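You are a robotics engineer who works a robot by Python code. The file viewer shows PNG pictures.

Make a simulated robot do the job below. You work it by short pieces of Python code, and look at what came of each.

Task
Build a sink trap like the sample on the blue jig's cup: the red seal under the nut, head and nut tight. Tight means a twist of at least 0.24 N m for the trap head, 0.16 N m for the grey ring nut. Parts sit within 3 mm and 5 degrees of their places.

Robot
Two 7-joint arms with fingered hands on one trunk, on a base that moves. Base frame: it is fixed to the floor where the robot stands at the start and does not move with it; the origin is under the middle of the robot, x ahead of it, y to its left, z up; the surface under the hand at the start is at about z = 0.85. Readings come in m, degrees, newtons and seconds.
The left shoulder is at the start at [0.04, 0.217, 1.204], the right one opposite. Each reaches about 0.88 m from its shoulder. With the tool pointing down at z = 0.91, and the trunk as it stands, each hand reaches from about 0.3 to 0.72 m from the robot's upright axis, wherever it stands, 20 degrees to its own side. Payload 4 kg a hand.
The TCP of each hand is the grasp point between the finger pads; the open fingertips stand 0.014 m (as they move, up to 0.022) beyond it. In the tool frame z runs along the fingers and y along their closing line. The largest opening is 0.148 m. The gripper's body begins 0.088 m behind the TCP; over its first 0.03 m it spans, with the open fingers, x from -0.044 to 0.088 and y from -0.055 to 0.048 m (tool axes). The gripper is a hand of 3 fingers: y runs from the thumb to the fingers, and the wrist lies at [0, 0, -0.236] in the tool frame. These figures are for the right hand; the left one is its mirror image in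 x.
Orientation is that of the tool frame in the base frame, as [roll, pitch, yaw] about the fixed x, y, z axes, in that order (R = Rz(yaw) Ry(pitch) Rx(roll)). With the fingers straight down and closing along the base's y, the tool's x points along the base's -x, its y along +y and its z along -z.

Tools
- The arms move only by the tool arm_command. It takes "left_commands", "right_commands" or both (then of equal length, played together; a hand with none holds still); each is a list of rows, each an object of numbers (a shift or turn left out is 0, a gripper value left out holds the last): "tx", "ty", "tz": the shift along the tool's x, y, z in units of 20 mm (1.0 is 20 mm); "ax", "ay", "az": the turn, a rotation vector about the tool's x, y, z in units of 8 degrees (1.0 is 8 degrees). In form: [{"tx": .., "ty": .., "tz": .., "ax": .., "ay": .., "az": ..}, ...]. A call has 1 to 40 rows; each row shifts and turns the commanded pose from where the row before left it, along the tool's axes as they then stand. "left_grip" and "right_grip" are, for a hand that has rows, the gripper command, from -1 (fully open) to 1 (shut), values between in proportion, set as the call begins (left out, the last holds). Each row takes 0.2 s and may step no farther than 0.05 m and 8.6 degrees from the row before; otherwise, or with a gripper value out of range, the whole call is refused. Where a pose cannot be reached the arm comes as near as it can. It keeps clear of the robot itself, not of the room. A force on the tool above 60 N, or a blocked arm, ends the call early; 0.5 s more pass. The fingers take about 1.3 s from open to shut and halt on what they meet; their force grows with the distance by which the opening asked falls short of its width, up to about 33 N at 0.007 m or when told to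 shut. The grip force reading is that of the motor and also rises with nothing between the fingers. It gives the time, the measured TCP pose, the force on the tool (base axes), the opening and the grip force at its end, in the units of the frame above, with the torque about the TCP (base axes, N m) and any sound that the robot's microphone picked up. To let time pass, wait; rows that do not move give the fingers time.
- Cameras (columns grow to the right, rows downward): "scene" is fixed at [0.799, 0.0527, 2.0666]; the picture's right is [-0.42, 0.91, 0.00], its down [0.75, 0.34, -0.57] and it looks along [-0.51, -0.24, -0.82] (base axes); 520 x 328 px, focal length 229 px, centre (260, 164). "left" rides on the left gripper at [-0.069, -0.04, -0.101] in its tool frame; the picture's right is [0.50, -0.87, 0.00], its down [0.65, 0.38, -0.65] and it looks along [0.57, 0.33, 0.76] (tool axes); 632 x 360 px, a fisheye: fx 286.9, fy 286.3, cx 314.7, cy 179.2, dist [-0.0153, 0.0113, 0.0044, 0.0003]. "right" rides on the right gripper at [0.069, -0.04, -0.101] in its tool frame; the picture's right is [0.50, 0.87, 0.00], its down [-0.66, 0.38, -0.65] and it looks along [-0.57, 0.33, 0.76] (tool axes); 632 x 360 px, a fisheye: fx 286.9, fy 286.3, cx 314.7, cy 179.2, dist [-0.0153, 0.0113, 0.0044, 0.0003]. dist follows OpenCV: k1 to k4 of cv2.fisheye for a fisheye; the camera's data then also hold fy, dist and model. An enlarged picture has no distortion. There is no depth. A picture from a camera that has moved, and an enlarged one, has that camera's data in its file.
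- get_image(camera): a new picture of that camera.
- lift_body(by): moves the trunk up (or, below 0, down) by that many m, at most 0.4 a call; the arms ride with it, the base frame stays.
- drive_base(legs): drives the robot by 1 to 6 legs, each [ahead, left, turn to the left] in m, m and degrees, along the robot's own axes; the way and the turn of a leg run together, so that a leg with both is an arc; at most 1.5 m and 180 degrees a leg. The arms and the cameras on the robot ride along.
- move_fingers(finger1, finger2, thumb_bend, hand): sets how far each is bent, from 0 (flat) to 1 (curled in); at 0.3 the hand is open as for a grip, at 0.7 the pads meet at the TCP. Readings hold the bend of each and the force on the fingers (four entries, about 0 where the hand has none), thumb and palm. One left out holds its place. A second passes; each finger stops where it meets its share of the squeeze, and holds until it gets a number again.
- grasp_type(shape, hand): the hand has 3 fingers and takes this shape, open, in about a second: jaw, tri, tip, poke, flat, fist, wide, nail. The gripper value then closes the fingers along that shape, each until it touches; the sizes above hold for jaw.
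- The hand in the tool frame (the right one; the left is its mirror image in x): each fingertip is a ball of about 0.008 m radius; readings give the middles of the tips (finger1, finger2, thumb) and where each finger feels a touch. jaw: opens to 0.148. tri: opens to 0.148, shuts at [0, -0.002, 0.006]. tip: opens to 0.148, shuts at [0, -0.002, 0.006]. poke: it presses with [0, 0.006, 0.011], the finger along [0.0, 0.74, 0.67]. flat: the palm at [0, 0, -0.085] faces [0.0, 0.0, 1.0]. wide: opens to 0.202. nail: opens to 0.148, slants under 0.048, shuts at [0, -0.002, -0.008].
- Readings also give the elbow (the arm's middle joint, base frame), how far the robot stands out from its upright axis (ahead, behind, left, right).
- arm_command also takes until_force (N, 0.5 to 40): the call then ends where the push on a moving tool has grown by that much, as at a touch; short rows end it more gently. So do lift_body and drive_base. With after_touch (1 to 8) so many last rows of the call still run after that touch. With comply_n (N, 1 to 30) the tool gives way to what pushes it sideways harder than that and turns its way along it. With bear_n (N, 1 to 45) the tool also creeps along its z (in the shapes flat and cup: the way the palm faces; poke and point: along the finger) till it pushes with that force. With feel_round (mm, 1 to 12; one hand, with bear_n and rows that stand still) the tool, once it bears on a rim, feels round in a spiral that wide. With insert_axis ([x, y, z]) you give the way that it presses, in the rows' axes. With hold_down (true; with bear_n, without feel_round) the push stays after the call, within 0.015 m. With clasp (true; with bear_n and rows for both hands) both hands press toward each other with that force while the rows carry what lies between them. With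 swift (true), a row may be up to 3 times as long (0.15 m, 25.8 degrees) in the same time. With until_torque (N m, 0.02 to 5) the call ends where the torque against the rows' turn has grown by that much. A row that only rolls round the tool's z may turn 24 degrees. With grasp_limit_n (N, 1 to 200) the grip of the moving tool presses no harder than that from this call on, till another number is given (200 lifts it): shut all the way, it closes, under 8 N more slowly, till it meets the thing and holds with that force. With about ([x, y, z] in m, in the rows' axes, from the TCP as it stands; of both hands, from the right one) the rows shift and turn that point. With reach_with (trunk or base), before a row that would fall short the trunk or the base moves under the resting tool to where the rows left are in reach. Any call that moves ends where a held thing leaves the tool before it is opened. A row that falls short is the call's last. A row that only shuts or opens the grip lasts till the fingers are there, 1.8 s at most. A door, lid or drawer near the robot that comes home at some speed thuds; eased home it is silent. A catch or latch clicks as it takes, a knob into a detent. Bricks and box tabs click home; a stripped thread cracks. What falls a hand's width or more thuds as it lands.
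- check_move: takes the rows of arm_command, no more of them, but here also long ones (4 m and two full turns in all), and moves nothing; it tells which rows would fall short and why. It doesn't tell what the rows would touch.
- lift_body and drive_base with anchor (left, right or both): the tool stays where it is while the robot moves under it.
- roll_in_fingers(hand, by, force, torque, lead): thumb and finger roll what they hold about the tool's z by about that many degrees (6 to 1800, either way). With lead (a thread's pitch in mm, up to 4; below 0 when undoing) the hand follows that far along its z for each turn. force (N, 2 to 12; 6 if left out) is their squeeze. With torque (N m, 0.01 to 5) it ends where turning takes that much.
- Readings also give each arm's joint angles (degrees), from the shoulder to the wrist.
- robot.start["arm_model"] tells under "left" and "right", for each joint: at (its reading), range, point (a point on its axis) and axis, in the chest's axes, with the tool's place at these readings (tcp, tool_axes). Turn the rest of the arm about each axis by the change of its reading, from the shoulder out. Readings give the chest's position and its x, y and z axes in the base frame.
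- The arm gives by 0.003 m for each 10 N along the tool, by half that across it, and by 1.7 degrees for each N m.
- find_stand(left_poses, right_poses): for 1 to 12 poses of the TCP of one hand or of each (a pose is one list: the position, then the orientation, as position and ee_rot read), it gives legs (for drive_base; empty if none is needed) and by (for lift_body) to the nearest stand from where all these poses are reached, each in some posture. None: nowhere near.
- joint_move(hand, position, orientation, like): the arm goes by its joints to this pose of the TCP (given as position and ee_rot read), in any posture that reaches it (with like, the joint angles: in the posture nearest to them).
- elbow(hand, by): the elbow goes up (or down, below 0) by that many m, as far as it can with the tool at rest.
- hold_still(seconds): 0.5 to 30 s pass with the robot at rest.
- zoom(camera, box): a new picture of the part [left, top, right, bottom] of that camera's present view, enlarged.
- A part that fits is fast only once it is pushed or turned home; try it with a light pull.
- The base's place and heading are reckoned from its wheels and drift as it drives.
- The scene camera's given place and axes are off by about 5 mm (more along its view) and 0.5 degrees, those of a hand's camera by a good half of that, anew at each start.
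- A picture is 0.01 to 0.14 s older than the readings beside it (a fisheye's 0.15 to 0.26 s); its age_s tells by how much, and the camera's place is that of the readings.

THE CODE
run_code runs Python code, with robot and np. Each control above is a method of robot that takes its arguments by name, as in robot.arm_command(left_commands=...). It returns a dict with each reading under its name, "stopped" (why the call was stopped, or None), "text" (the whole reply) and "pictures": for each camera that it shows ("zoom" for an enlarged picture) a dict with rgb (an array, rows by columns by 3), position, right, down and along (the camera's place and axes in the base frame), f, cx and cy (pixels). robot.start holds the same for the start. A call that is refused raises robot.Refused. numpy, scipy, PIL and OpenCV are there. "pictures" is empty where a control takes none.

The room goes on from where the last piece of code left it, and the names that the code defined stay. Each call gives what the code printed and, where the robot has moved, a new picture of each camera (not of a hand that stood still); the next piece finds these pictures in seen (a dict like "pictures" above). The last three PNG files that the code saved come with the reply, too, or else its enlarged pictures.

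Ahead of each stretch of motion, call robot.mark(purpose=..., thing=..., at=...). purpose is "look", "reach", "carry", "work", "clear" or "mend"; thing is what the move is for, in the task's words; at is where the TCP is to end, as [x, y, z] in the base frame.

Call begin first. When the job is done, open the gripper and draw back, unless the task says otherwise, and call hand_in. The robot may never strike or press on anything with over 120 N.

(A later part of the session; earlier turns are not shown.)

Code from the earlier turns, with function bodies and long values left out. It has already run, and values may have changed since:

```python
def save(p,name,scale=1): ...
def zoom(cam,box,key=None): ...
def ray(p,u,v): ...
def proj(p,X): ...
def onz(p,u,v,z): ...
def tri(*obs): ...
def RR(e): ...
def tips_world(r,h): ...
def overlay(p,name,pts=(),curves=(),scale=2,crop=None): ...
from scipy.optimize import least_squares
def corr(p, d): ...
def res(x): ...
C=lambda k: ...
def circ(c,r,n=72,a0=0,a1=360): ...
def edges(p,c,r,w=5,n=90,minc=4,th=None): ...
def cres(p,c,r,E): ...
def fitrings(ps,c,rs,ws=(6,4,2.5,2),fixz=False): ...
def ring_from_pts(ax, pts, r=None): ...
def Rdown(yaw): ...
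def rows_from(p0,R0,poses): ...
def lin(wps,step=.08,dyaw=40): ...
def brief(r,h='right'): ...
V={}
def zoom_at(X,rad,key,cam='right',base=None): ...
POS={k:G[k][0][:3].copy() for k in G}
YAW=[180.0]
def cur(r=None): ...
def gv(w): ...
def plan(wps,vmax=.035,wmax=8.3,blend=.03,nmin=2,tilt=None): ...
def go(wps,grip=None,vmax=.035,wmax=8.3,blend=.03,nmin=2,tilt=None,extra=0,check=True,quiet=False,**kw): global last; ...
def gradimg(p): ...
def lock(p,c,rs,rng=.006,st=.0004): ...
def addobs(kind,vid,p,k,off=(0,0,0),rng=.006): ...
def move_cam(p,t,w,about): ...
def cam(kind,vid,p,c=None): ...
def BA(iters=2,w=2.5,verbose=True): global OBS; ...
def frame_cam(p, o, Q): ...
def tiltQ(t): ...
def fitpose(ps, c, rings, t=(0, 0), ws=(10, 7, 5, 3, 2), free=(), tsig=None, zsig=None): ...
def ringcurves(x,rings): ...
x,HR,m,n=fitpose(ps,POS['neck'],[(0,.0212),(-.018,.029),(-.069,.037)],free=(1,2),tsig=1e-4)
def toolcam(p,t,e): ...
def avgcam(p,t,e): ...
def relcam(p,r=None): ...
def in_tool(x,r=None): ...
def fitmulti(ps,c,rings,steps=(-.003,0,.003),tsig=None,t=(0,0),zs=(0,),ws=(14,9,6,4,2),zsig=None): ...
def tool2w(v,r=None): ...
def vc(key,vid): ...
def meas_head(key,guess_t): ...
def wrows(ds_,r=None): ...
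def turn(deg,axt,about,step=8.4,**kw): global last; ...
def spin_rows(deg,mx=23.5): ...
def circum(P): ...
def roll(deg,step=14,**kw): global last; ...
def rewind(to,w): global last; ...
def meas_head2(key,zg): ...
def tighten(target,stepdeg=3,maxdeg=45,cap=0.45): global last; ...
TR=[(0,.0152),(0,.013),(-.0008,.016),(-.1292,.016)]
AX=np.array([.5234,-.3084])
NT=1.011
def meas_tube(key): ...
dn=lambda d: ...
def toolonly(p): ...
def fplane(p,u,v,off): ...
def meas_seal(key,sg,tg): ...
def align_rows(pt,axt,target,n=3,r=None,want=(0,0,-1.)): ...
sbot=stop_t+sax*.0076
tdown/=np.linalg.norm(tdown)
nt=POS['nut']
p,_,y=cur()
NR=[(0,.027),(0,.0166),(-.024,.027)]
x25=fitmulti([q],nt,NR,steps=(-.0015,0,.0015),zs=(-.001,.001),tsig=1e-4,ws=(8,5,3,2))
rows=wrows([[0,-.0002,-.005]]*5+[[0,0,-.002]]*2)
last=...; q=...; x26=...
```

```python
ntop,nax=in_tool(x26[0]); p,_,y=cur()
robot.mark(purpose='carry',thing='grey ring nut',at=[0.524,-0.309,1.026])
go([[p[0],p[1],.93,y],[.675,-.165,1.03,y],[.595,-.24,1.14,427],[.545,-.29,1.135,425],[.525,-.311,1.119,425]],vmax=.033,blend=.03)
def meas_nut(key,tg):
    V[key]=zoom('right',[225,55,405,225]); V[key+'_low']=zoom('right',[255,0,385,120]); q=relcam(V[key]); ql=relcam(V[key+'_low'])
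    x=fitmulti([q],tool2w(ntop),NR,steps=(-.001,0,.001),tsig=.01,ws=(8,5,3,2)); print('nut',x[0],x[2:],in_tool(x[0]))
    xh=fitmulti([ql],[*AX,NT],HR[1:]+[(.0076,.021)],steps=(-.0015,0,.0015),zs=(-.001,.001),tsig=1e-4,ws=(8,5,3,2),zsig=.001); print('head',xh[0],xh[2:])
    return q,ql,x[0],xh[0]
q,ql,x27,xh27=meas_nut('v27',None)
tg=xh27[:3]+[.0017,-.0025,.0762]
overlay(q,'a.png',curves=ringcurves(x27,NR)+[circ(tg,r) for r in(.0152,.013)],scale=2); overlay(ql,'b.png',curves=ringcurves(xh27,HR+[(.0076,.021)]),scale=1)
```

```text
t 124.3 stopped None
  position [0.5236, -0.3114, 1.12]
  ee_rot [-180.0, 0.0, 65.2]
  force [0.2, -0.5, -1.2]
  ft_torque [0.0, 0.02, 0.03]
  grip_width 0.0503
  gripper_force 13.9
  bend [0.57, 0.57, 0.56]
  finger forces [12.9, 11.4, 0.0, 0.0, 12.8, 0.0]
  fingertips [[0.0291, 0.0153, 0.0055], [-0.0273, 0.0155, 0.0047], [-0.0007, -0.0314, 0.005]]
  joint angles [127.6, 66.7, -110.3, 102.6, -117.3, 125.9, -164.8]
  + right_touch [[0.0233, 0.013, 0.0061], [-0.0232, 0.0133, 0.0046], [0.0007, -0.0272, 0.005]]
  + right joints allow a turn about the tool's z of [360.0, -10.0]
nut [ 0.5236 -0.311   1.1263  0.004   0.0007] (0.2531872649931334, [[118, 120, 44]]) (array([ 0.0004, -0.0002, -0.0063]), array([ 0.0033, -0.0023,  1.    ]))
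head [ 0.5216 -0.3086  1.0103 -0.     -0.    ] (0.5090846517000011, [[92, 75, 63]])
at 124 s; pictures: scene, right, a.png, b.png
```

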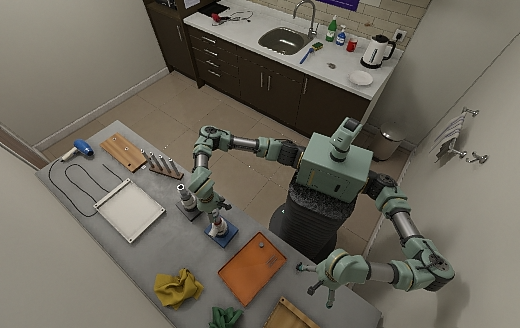

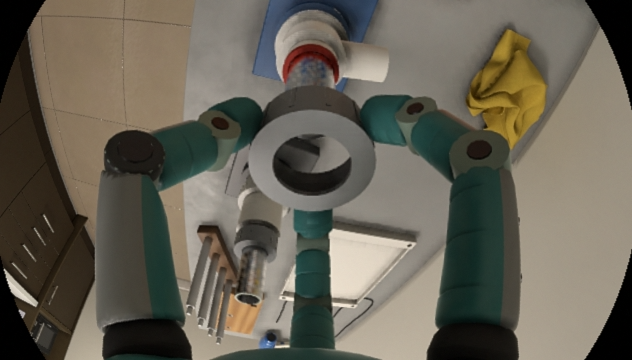

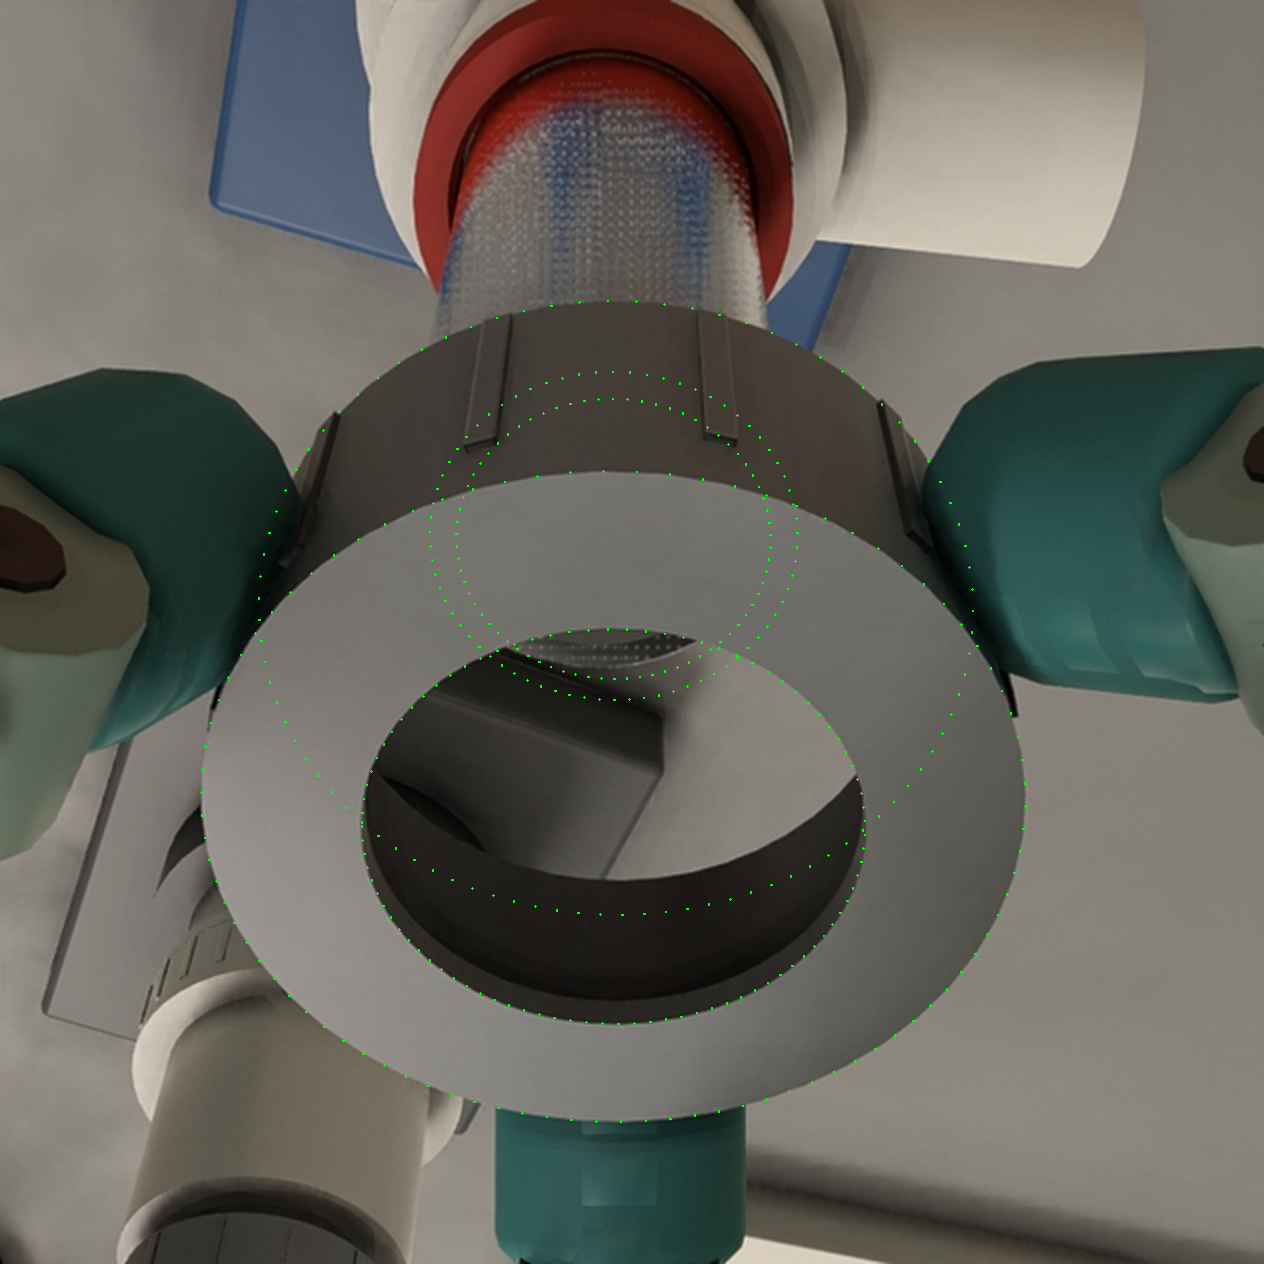

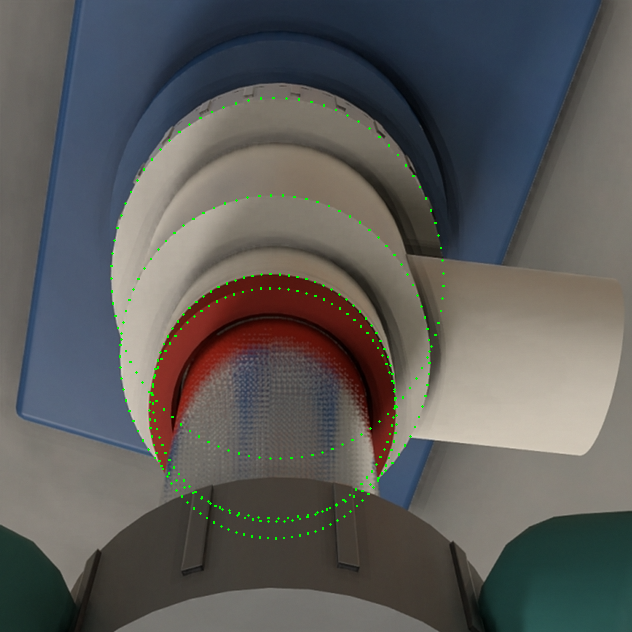

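```python
V['v27_h']=zoom('right',[283,125,341,160]); qh=relcam(V['v27_h'])
pts=[(510,646),(550,661),(605,669),(660,660),(697,643)]
def f(x): return [np.hypot(*(onz(q,u/2-.5,v/2-.5,tg[2])[:2]-x))-.0153 for u,v in pts]
s=least_squares(f,tg[:2]+[0,.003],x_scale=1e-3); print(s.x,s.fun)
# tube silhouettes
for u,v in[(436,335),(767,325)]:
    o,d=ray(q,u/2-.5,v/2-.5); nn=np.array([d[1],-d[0]])/np.hypot(d[0],d[1]); tt=((xh27[:2]-o[:2])@d[:2])/(d[:2]@d[:2])
    print((xh27[:2]-o[:2])@nn,(s.x-o[:2])@nn,'z',(o+tt*d)[2])
tg=np.r_[s.x,tg[2]]
overlay(qh,'a.png',curves=[circ(tg,r,180) for r in(.0152,.013)],scale=1)
```

```text
[ 0.5218 -0.3078] [-0.     -0.      0.0001  0.0001 -0.0001]
-0.015575316918468009 -0.015680876186234507 z 1.0593617880370851
0.015952542425440492 0.015492177276784178 z 1.0543297163297105
at 124 s; pictures: a.png
```

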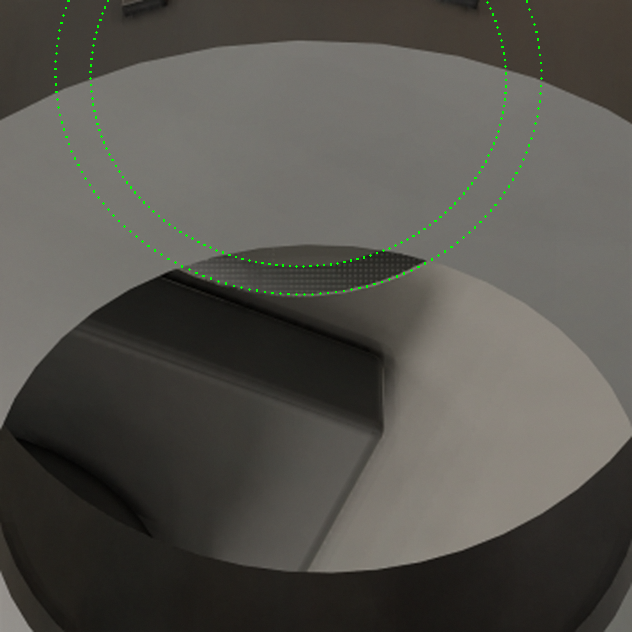

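```python
ntop,nax=in_tool(x27)
rows=align_rows(ntop,nax,[.5217,-.3080,1.1135],n=3)+wrows([[0,0,-.005]]*4)
last=robot.arm_command(right_commands=rows,until_force=3); brief(last)
V['v28']=zoom('right',[225,55,405,225]); q=relcam(V['v28'])
x28=fitmulti([q],tool2w(ntop),NR,steps=(0,),tsig=.01,ws=(6,4,3,2)); print('nut',x28[0],x28[2:],in_tool(x28[0]))
xt=fitmulti([q],np.r_[x28[0][:2],x28[0][2]-.007],TR[:2],steps=(-.0015,0,.0015),zs=(-.001,.001),tsig=1e-4,ws=(6,4,3,2),zsig=.001); print('tube',xt[0],xt[2:])
overlay(q,'a.png',curves=ringcurves(x28[0],NR[:2])+ringcurves(xt[0],TR[:2]),scale=2)
```

```text
t 126.4 stopped None
  position [0.5221, -0.3087, 1.0862]
  ee_rot [-179.9, -0.1, 65.2]
  force [0.2, 0.4, -0.2]
  ft_torque [0.02, 0.0, 0.0]
  grip_width 0.0503
  gripper_force 14.0
  bend [0.57, 0.57, 0.56]
  finger forces [12.2, 11.9, 0.1, 0.1, 13.3, 0.0]
  fingertips [[0.0282, 0.0152, 0.0055], [-0.0273, 0.0155, 0.0047], [-0.0007, -0.0314, 0.005]]
  joint angles [123.0, 68.5, -109.5, 105.9, -117.1, 120.9, -160.4]
  + right_touch [[0.0233, 0.0118, 0.0055], [-0.023, 0.013, 0.0057], [0.0008, -0.0271, 0.0051]]
  + right joints allow a turn about the tool's z of [360.0, -10.0]
nut [ 0.5219 -0.3082  1.0924  0.0091 -0.0006] (0.26288358370017917, [[119, 118, 49]]) (array([ 0.0004, -0.0004, -0.0062]), array([ 0.0068, -0.0016,  1.    ]))
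tube [ 0.5243 -0.3064  1.0871  0.      0.    ] (0.24871142946600228, [[67, 78]])
at 126 s; pictures: scene, right, a.png
```

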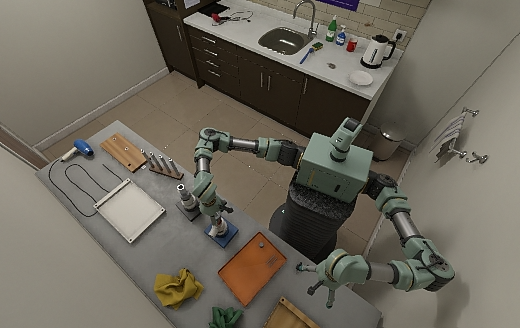

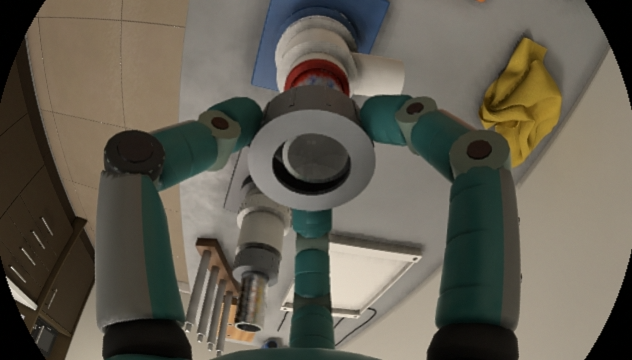

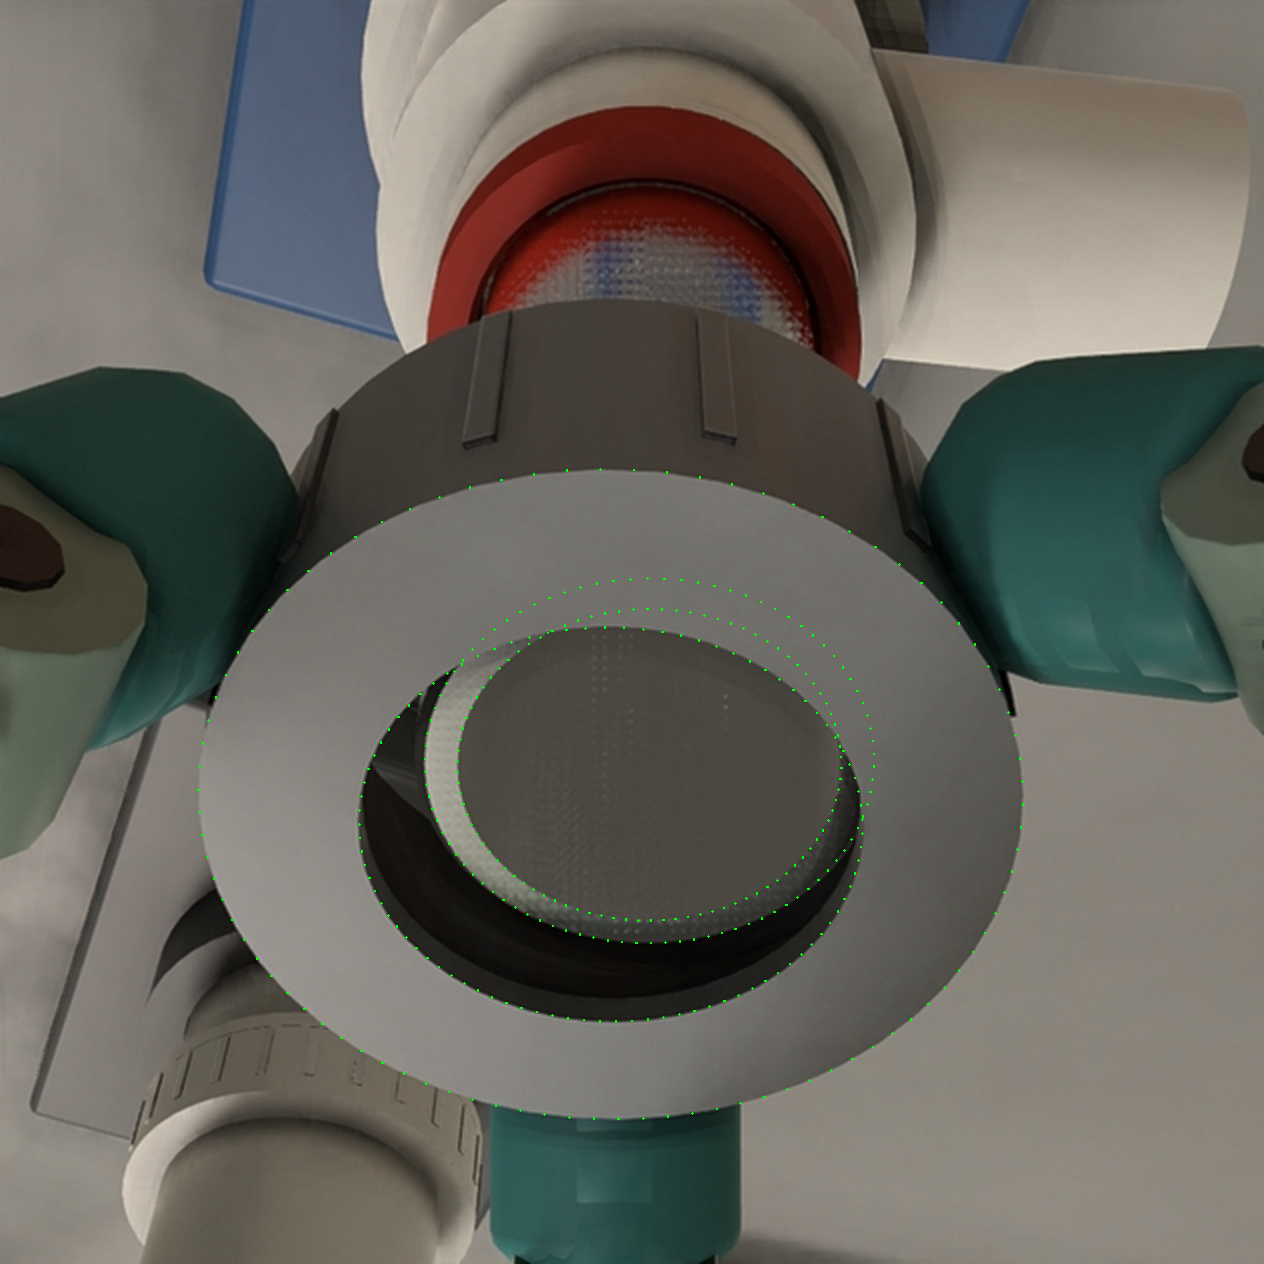

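```python
xh=fitmulti([q],[.524,-.307,NT],[HR[1],(.0076,.021),(0,.0212)],steps=(-.0015,0,.0015),zs=(-.001,.001),tsig=1e-4,ws=(8,5,3,2),zsig=.001); print('head',xh[0],xh[2:])
d=xt[0][:3]-x28[0][:3]; d[2]=-.0005
last=robot.arm_command(right_commands=wrows([d]),until_force=3); brief(last)
V['v29']=zoom('right',[225,55,405,225]); q=relcam(V['v29'])
x29=fitmulti([q],tool2w(ntop),NR,steps=(0,),tsig=.01,ws=(6,4,3,2)); print('nut',x29[0],x29[2:],in_tool(x29[0]))
xt=fitmulti([q],np.r_[x29[0][:2],x29[0][2]-.005],TR[:2],steps=(-.0015,0,.0015),zs=(-.001,.001),tsig=1e-4,ws=(6,4,3,2),zsig=.001); print('tube',xt[0],xt[2:])
xh=fitmulti([q],[*xt[0][:2],xt[0][2]-.0762],[HR[1],(.0076,.021),(0,.0212)],steps=(-.0015,0,.0015),zs=(-.001,.001),tsig=1e-4,ws=(8,5,3,2),zsig=.001); print('head',xh[0],xh[2:])
overlay(q,'a.png',curves=ringcurves(x29[0],NR[:2])+ringcurves(xt[0],TR[:2])+ringcurves(xh[0],HR[:2]),scale=2)
```

```text
head [ 0.5244 -0.3068  1.0113  0.     -0.    ] (0.4272706549275498, [[53, 45, 63]])
t 127.3 stopped None
  position [0.5256, -0.3077, 1.0859]
  ee_rot [-179.9, -0.1, 65.2]
  force [0.1, 0.2, -0.6]
  ft_torque [0.02, -0.01, -0.02]
  grip_width 0.0503
  gripper_force 13.9
  bend [0.57, 0.57, 0.56]
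  finger forces [12.1, 11.9, 0.0, 0.1, 13.2, 0.0]
  fingertips [[0.0282, 0.0152, 0.0055], [-0.0273, 0.0155, 0.0047], [-0.0007, -0.0314, 0.005]]
  joint angles [122.6, 67.9, -109.3, 105.4, -116.9, 120.5, -160.1]
  + right_touch [[0.0223, 0.012, 0.0063], [-0.0227, 0.0138, 0.0057], [0.0011, -0.0273, 0.0048]]
  + right joints allow a turn about the tool's z of [360.0, -10.0]
nut [ 0.5254 -0.3072  1.0921  0.0098 -0.0006] (0.26422880760615963, [[119, 117, 47]]) (array([ 0.0004, -0.0004, -0.0062]), array([ 0.0074, -0.0019,  1.    ]))
tube [ 0.525  -0.3079  1.0867 -0.      0.    ] (0.2165744372574458, [[76, 111]])
head [ 0.5251 -0.3079  1.0114  0.     -0.    ] (0.2583814899741007, [[57, 40, 61]])
at 127 s; pictures: scene, right, a.png
```

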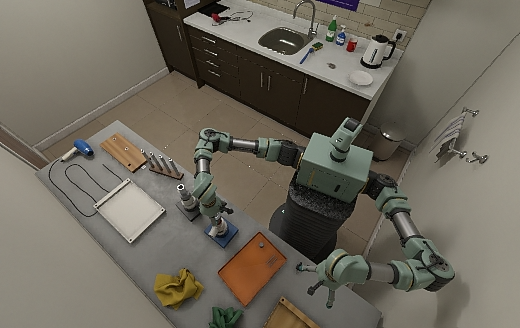

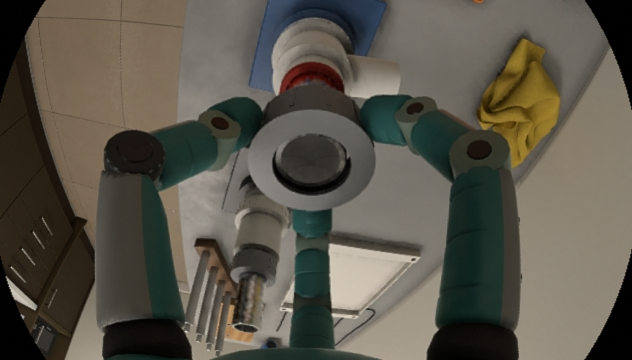

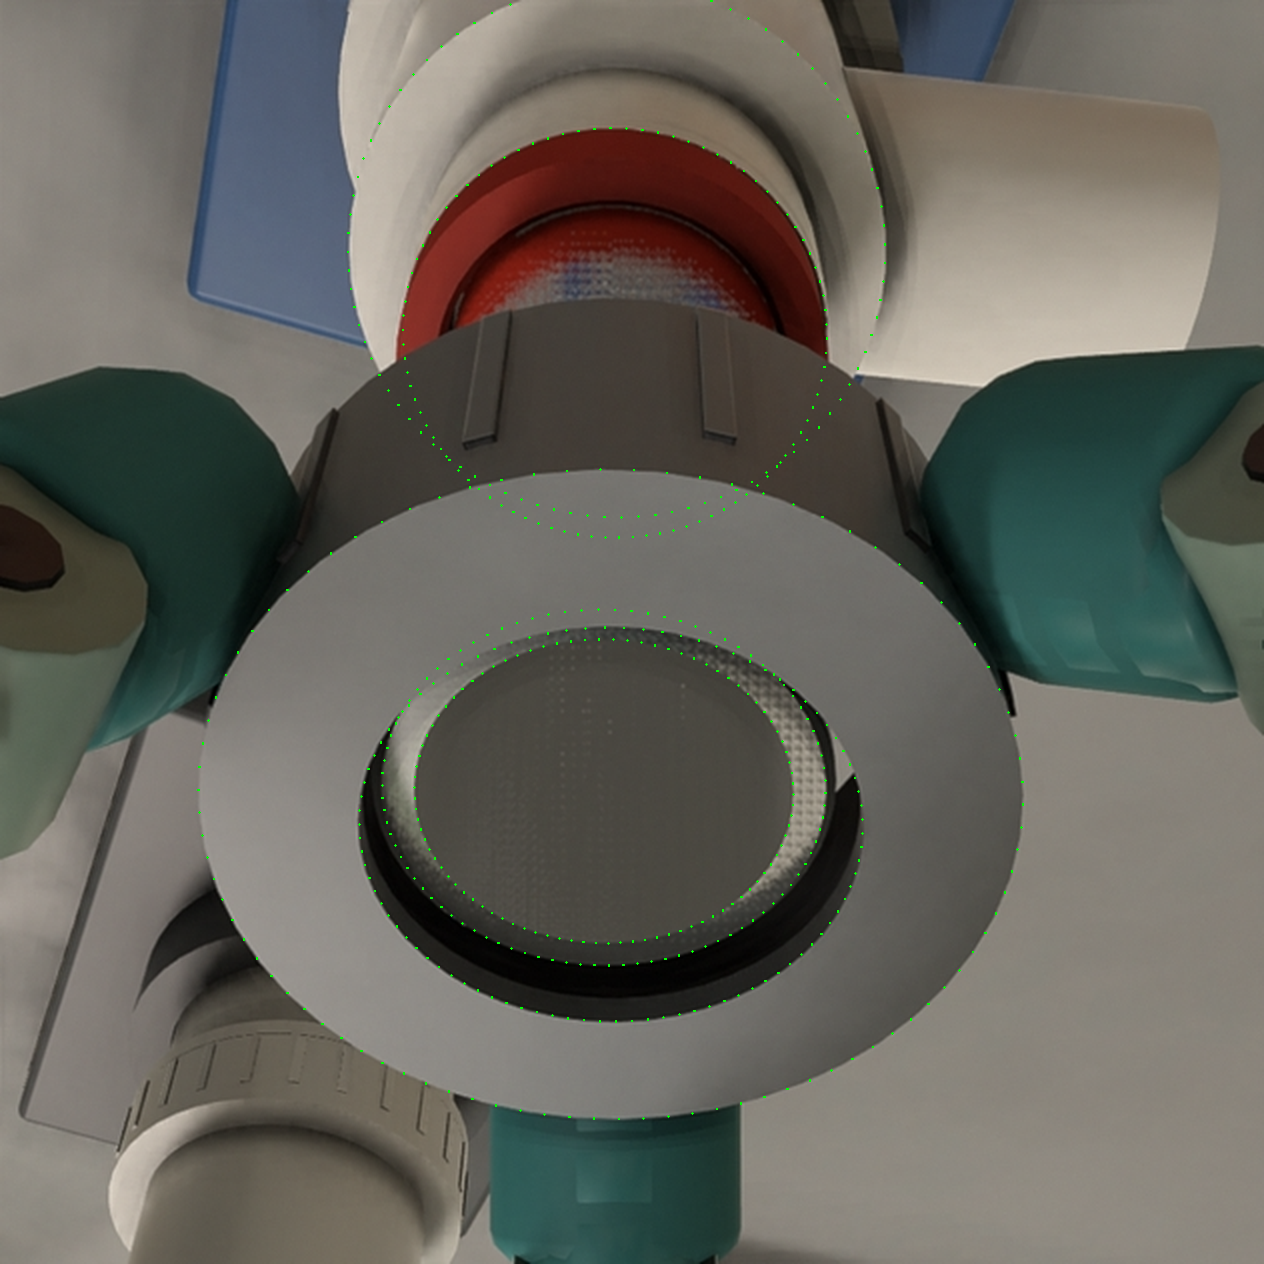

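```python
ntop,nax=in_tool(x29[0])
rows=align_rows(ntop,nax,[.5250,-.3079,1.0905],n=1)+wrows([[0,0,-.002]]*4+[[0,0,-.005]]*7+[[0,0,-.002]]*12)
last=robot.arm_command(right_commands=rows,until_force=4); brief(last); print('nut top',tool2w(ntop))
def meas_nut2(key):
    V[key]=zoom('right',[215,25,415,225]); q=relcam(V[key])
    x=fitmulti([q],tool2w(ntop),NR,steps=(-.0007,0,.0007),zs=(-.001,.001),tsig=.01,ws=(6,4,3,2)); print('nut',x[0],x[2:],in_tool(x[0]))
    xh=fitmulti([q],[*x[0][:2],NT],[HR[1],HR[2],(-.0748-.0404,.0422)],steps=(-.0012,0,.0012),zs=(-.001,.001),tsig=1e-4,ws=(6,4,3,2),zsig=.002); print('head',xh[0],xh[2:],'nut top over neck top',x[0][2]-xh[0][2])
    overlay(q,'a.png',curves=ringcurves(x[0],NR)+ringcurves(xh[0],HR[1:]),scale=2); return x[0],xh[0]
x30,xh30=meas_nut2('v30')
```

```text
t 132.3 stopped stopped in row 23 (right hand): the force on the tool changed by as much as was asked; the commanded pose now lies on the row's line, as far along as the tool got
  position [0.5232, -0.3078, 1.0268]
  ee_rot [-180.0, 0.4, 65.1]
  force [0.4, 1.6, 0.6]
  ft_torque [0.07, 0.05, 0.0]
  grip_width 0.0486
  gripper_force 13.9
  bend [0.57, 0.58, 0.57]
  finger forces [13.0, 11.8, 0.0, 0.0, 13.2, 0.0]
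  fingertips [[0.0281, 0.0142, 0.0061], [-0.0264, 0.0147, 0.0055], [0.0008, -0.0323, 0.0062]]
  joint angles [114.3, 70.1, -109.0, 108.6, -117.6, 111.4, -154.3]
  + right_touch [[0.0236, 0.0122, 0.0055], [-0.0227, 0.013, 0.0053], [0.0015, -0.0267, 0.0059]]
  + right joints allow a turn about the tool's z of [350.0, -20.0]
  + stopped in row 23 (right hand) the force on the tool changed by as much as was asked; the commanded pose now lies on the row's line, as far along as the tool got
nut top [ 0.523  -0.3072  1.033 ]
nut [ 0.5229 -0.3068  1.033  -0.0036  0.0005] (0.3287961686902572, [[98, 73, 69]]) (array([ 0.0007, -0.0007, -0.0062]), array([0.0035, 0.0011, 1.    ]))
head [ 0.5228 -0.307   1.0115 -0.      0.    ] (0.3924704572247984, [[52, 60, 46]]) nut top over neck top 0.021480830311226606
at 132 s; pictures: scene, right, a.png
```

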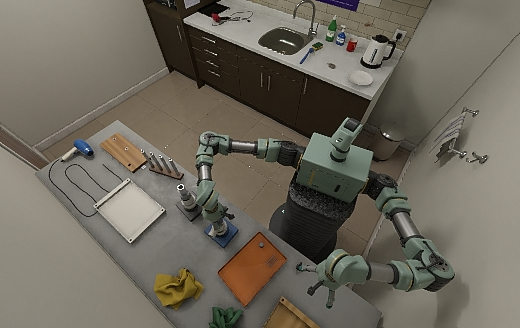

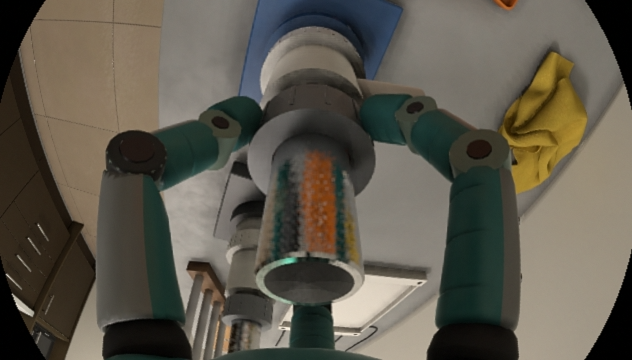

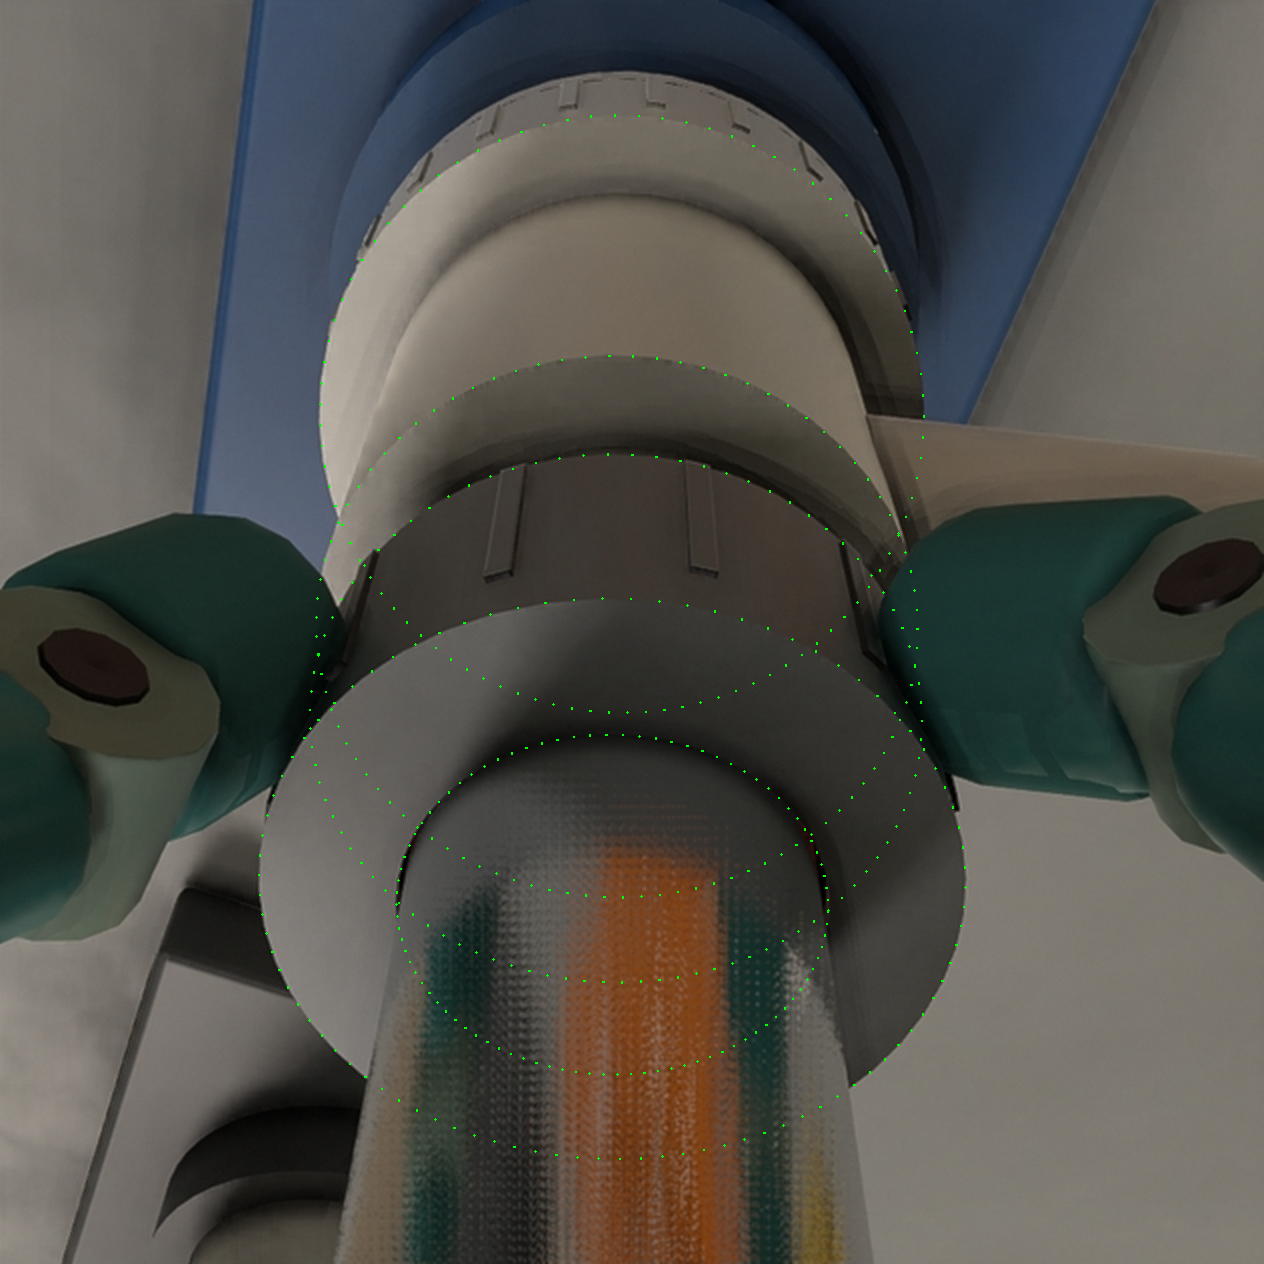

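```python
robot.mark(purpose='work',thing='grey ring nut',at=[0.524,-0.308,1.017])
roll(325,step=12,bear_n=3,until_torque=0.15)
x31,xh31=meas_nut2('v31')
```

```text
t 138.5 stopped None
  position [0.523, -0.3088, 1.0225]
  ee_rot [-179.9, 0.3, 100.0]
  force [0.0, 1.0, 1.3]
  ft_torque [0.07, 0.02, -0.02]
  grip_width 0.0498
  gripper_force 13.7
  bend [0.57, 0.58, 0.57]
  finger forces [14.2, 11.1, 0.0, 0.0, 14.0, 0.1]
  fingertips [[0.0281, 0.0142, 0.0061], [-0.0267, 0.0159, 0.0049], [0.0008, -0.0323, 0.0062]]
  joint angles [77.3, 69.1, -61.8, 108.8, -140.7, 136.3, 157.2]
  + right_touch [[0.0235, 0.0121, 0.006], [-0.0229, 0.0128, 0.0048], [0.0014, -0.0274, 0.0048]]
  + right joints allow a turn about the tool's z of [30.0, -340.0]
turned 325.1 yaw 100.0
nut [ 0.5224 -0.3082  1.0289  0.0024 -0.0007] (0.3177717140900101, [[101, 88, 63]]) (array([ 0.0006, -0.0005, -0.0064]), array([0.0075, 0.0028, 1.    ]))
head [ 0.5224 -0.3078  1.0109  0.     -0.    ] (0.4984145120691089, [[61, 82, 58]]) nut top over neck top 0.01796211727660646
at 139 s; pictures: scene, right, a.png
```

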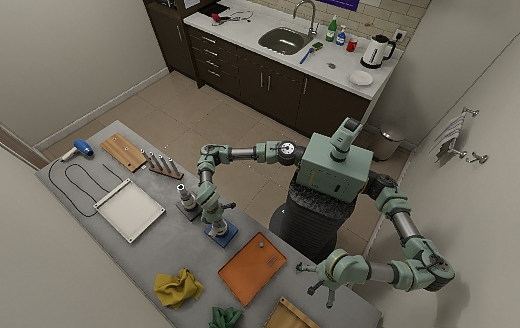

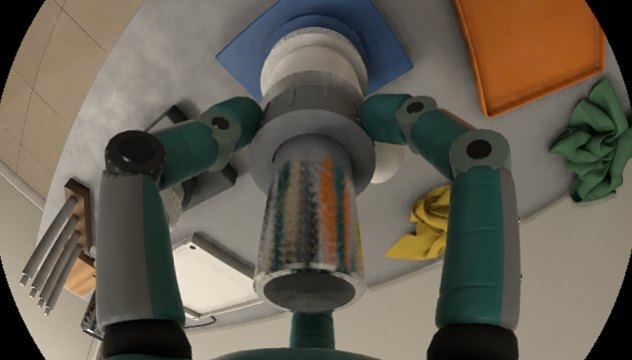

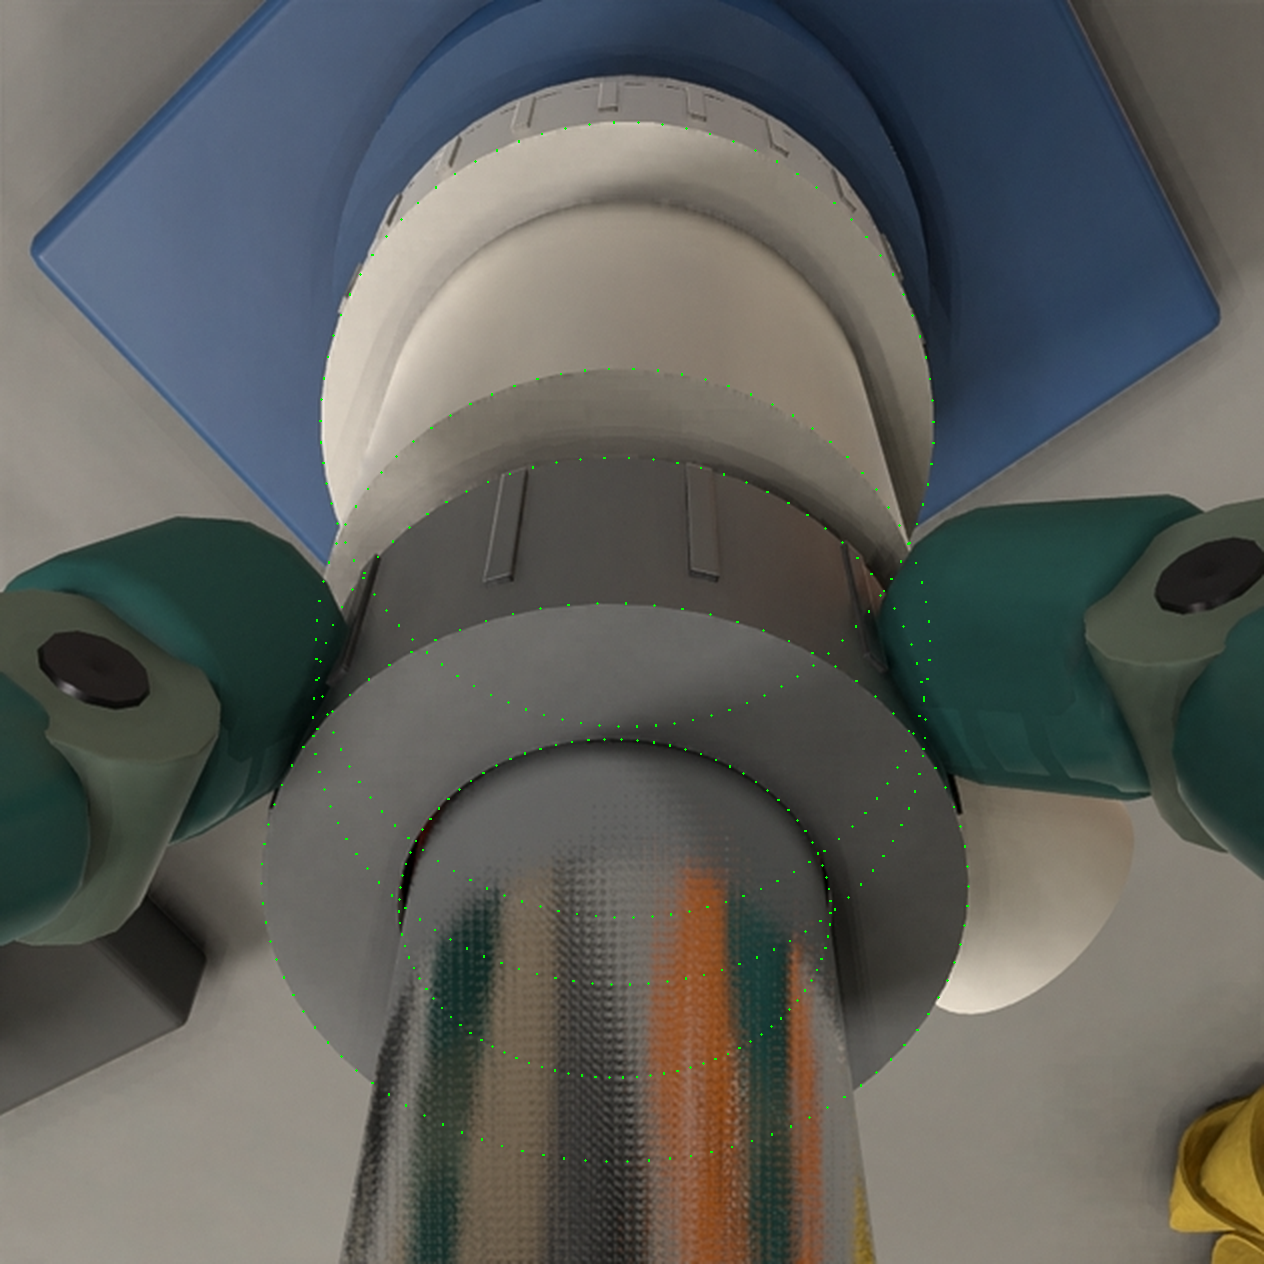

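```python
rewind(432,.068)
last=robot.arm_command(right_commands=[{}],right_grip=1.0,grasp_limit_n=14); print(last['right_finger forces'],last['right_mean force'],last['right_ft_torque'],circum(last['right_fingertips']))
roll(332,step=12,bear_n=3,until_torque=0.12)
x32,xh32=meas_nut2('v32')
```

```text
t 143.4 stopped None
  position [0.5241, -0.3087, 1.0213]
  ee_rot [179.8, 0.8, 72.1]
  force [-0.4, -0.1, 0.4]
  ft_torque [0.0, -0.02, -0.02]
  grip_width 0.0676
  gripper_force 0.0
  bend [0.52, 0.52, 0.52]
  finger forces [0.0, 0.0, 0.0, 0.0, 0.1, 0.0]
  fingertips [[0.0361, 0.0214, 0.0056], [-0.036, 0.0213, 0.0063], [0.0003, -0.0422, 0.0058]]
  joint angles [111.2, 70.2, -105.6, 109.1, -119.6, 112.6, -161.2]
  + right joints allow a turn about the tool's z of [360.0, -10.0]
[12.4, 12.4, 0.1, 0.0, 13.1, 0.0] [0.1, 0.31, 0.42] [0.0, 0.02, -0.02] (array([ 0.0001, -0.0012]), np.float64(0.0318370057377175))
t 151.2 stopped None
  position [0.525, -0.3083, 1.0166]
  ee_rot [-179.8, 0.4, 99.7]
  force [0.5, 2.0, 3.6]
  ft_torque [0.0, -0.01, 0.0]
  grip_width 0.0492
  gripper_force 14.0
  bend [0.58, 0.57, 0.56]
  finger forces [12.4, 14.2, 0.0, 0.1, 14.7, 0.1]
  fingertips [[0.0268, 0.0153, 0.005], [-0.0283, 0.0154, 0.0067], [-0.0001, -0.033, 0.006]]
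  joint angles [72.8, 68.2, -56.6, 108.9, -144.5, 139.4, 155.3]
  + right_touch [[0.0228, 0.0132, 0.0038], [-0.0235, 0.0119, 0.0054], [-0.0011, -0.0281, 0.0056]]
  + right joints allow a turn about the tool's z of [30.0, -340.0]
turned 332.40000000000003 yaw 99.69999999999999
nut [ 0.5239 -0.3082  1.0254  0.0022 -0.0004] (0.2655253768154443, [[98, 82, 56]]) (array([ 0.0002, -0.0011, -0.0088]), array([0.0091, 0.0042, 1.    ]))
head [ 0.5239 -0.3081  1.0099 -0.     -0.    ] (0.2660216997214049, [[61, 74, 51]]) nut top over neck top 0.015542897679615919
at 151 s; pictures: scene, right, a.png
```

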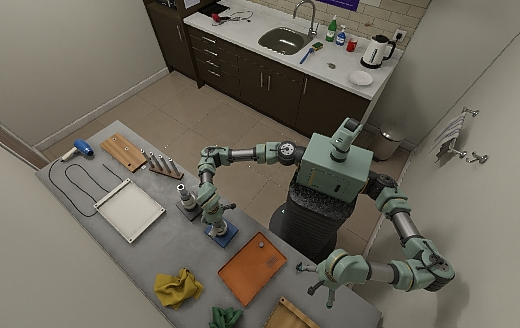

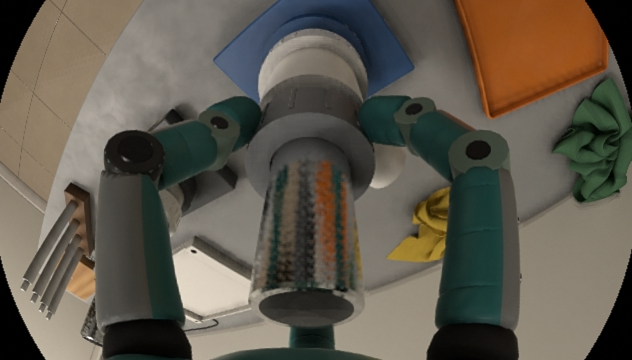

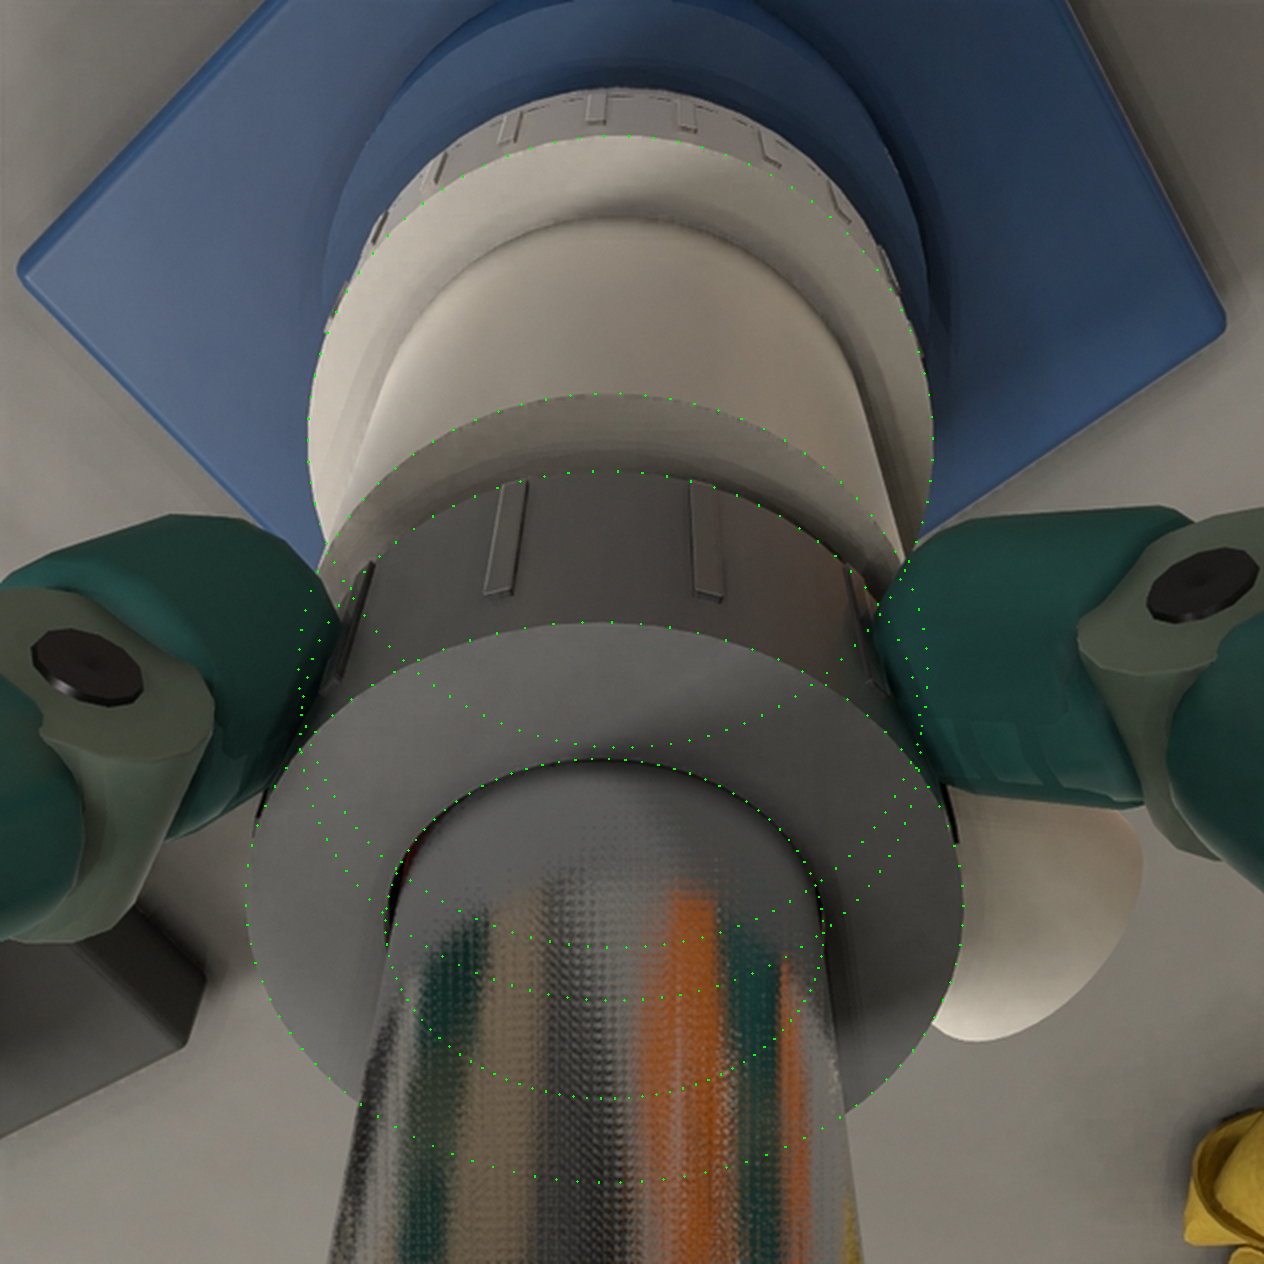

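```python
def rewind2(to,w,up):
    global last
    _,_,y=cur(); rows=[{},dict(tz=-up/.02,az=-1.0)]+spin_rows(-(to-y-8))
    last=robot.arm_command(right_commands=rows,right_grip=gv(w)); YAW[0]=to
rewind2(432,.068,.004)
last=robot.arm_command(right_commands=[{}],right_grip=1.0,grasp_limit_n=16); print(last['right_finger forces'],last['right_mean force'],last['right_ft_torque'],circum(last['right_fingertips']))
roll(332,step=8.3,bear_n=3,until_torque=0.10)
x33,xh33=meas_nut2('v33')
```

```text
[13.9, 14.7, 0.1, 0.1, 16.2, 0.0] [-0.32, -0.21, -0.13] [0.04, 0.05, -0.01] (array([ 0.0001, -0.001 ]), np.float64(0.0319378478050716))
t 166.4 stopped None
  position [0.5231, -0.3077, 1.0172]
  ee_rot [-179.8, 0.5, 100.1]
  force [-0.8, 0.9, 2.6]
  ft_torque [0.05, 0.01, 0.07]
  grip_width 0.0496
  gripper_force 15.8
  bend [0.57, 0.58, 0.56]
  finger forces [14.1, 14.1, 0.1, 0.0, 16.8, 0.0]
  fingertips [[0.0282, 0.015, 0.0048], [-0.0268, 0.0143, 0.0046], [-0.0003, -0.0321, 0.0043]]
  joint angles [69.0, 67.0, -51.4, 108.8, -149.5, 144.2, 151.1]
  + right_touch [[0.0232, 0.0129, 0.0049], [-0.0234, 0.0146, 0.0042], [0.0, -0.0271, 0.0056]]
  + right joints allow a turn about the tool's z of [30.0, -340.0]
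turned 332.0 yaw 100.10000000000002
nut [ 0.522  -0.307   1.0238 -0.0008 -0.0008] (0.29013101526059015, [[102, 83, 62]]) (array([ 0.0009, -0.001 , -0.0066]), array([0.0078, 0.0041, 1.    ]))
head [ 0.522  -0.3068  1.0109  0.     -0.    ] (0.26044435743441946, [[63, 74, 47]]) nut top over neck top 0.01288288403571225
at 166 s; pictures: scene, a.png
```

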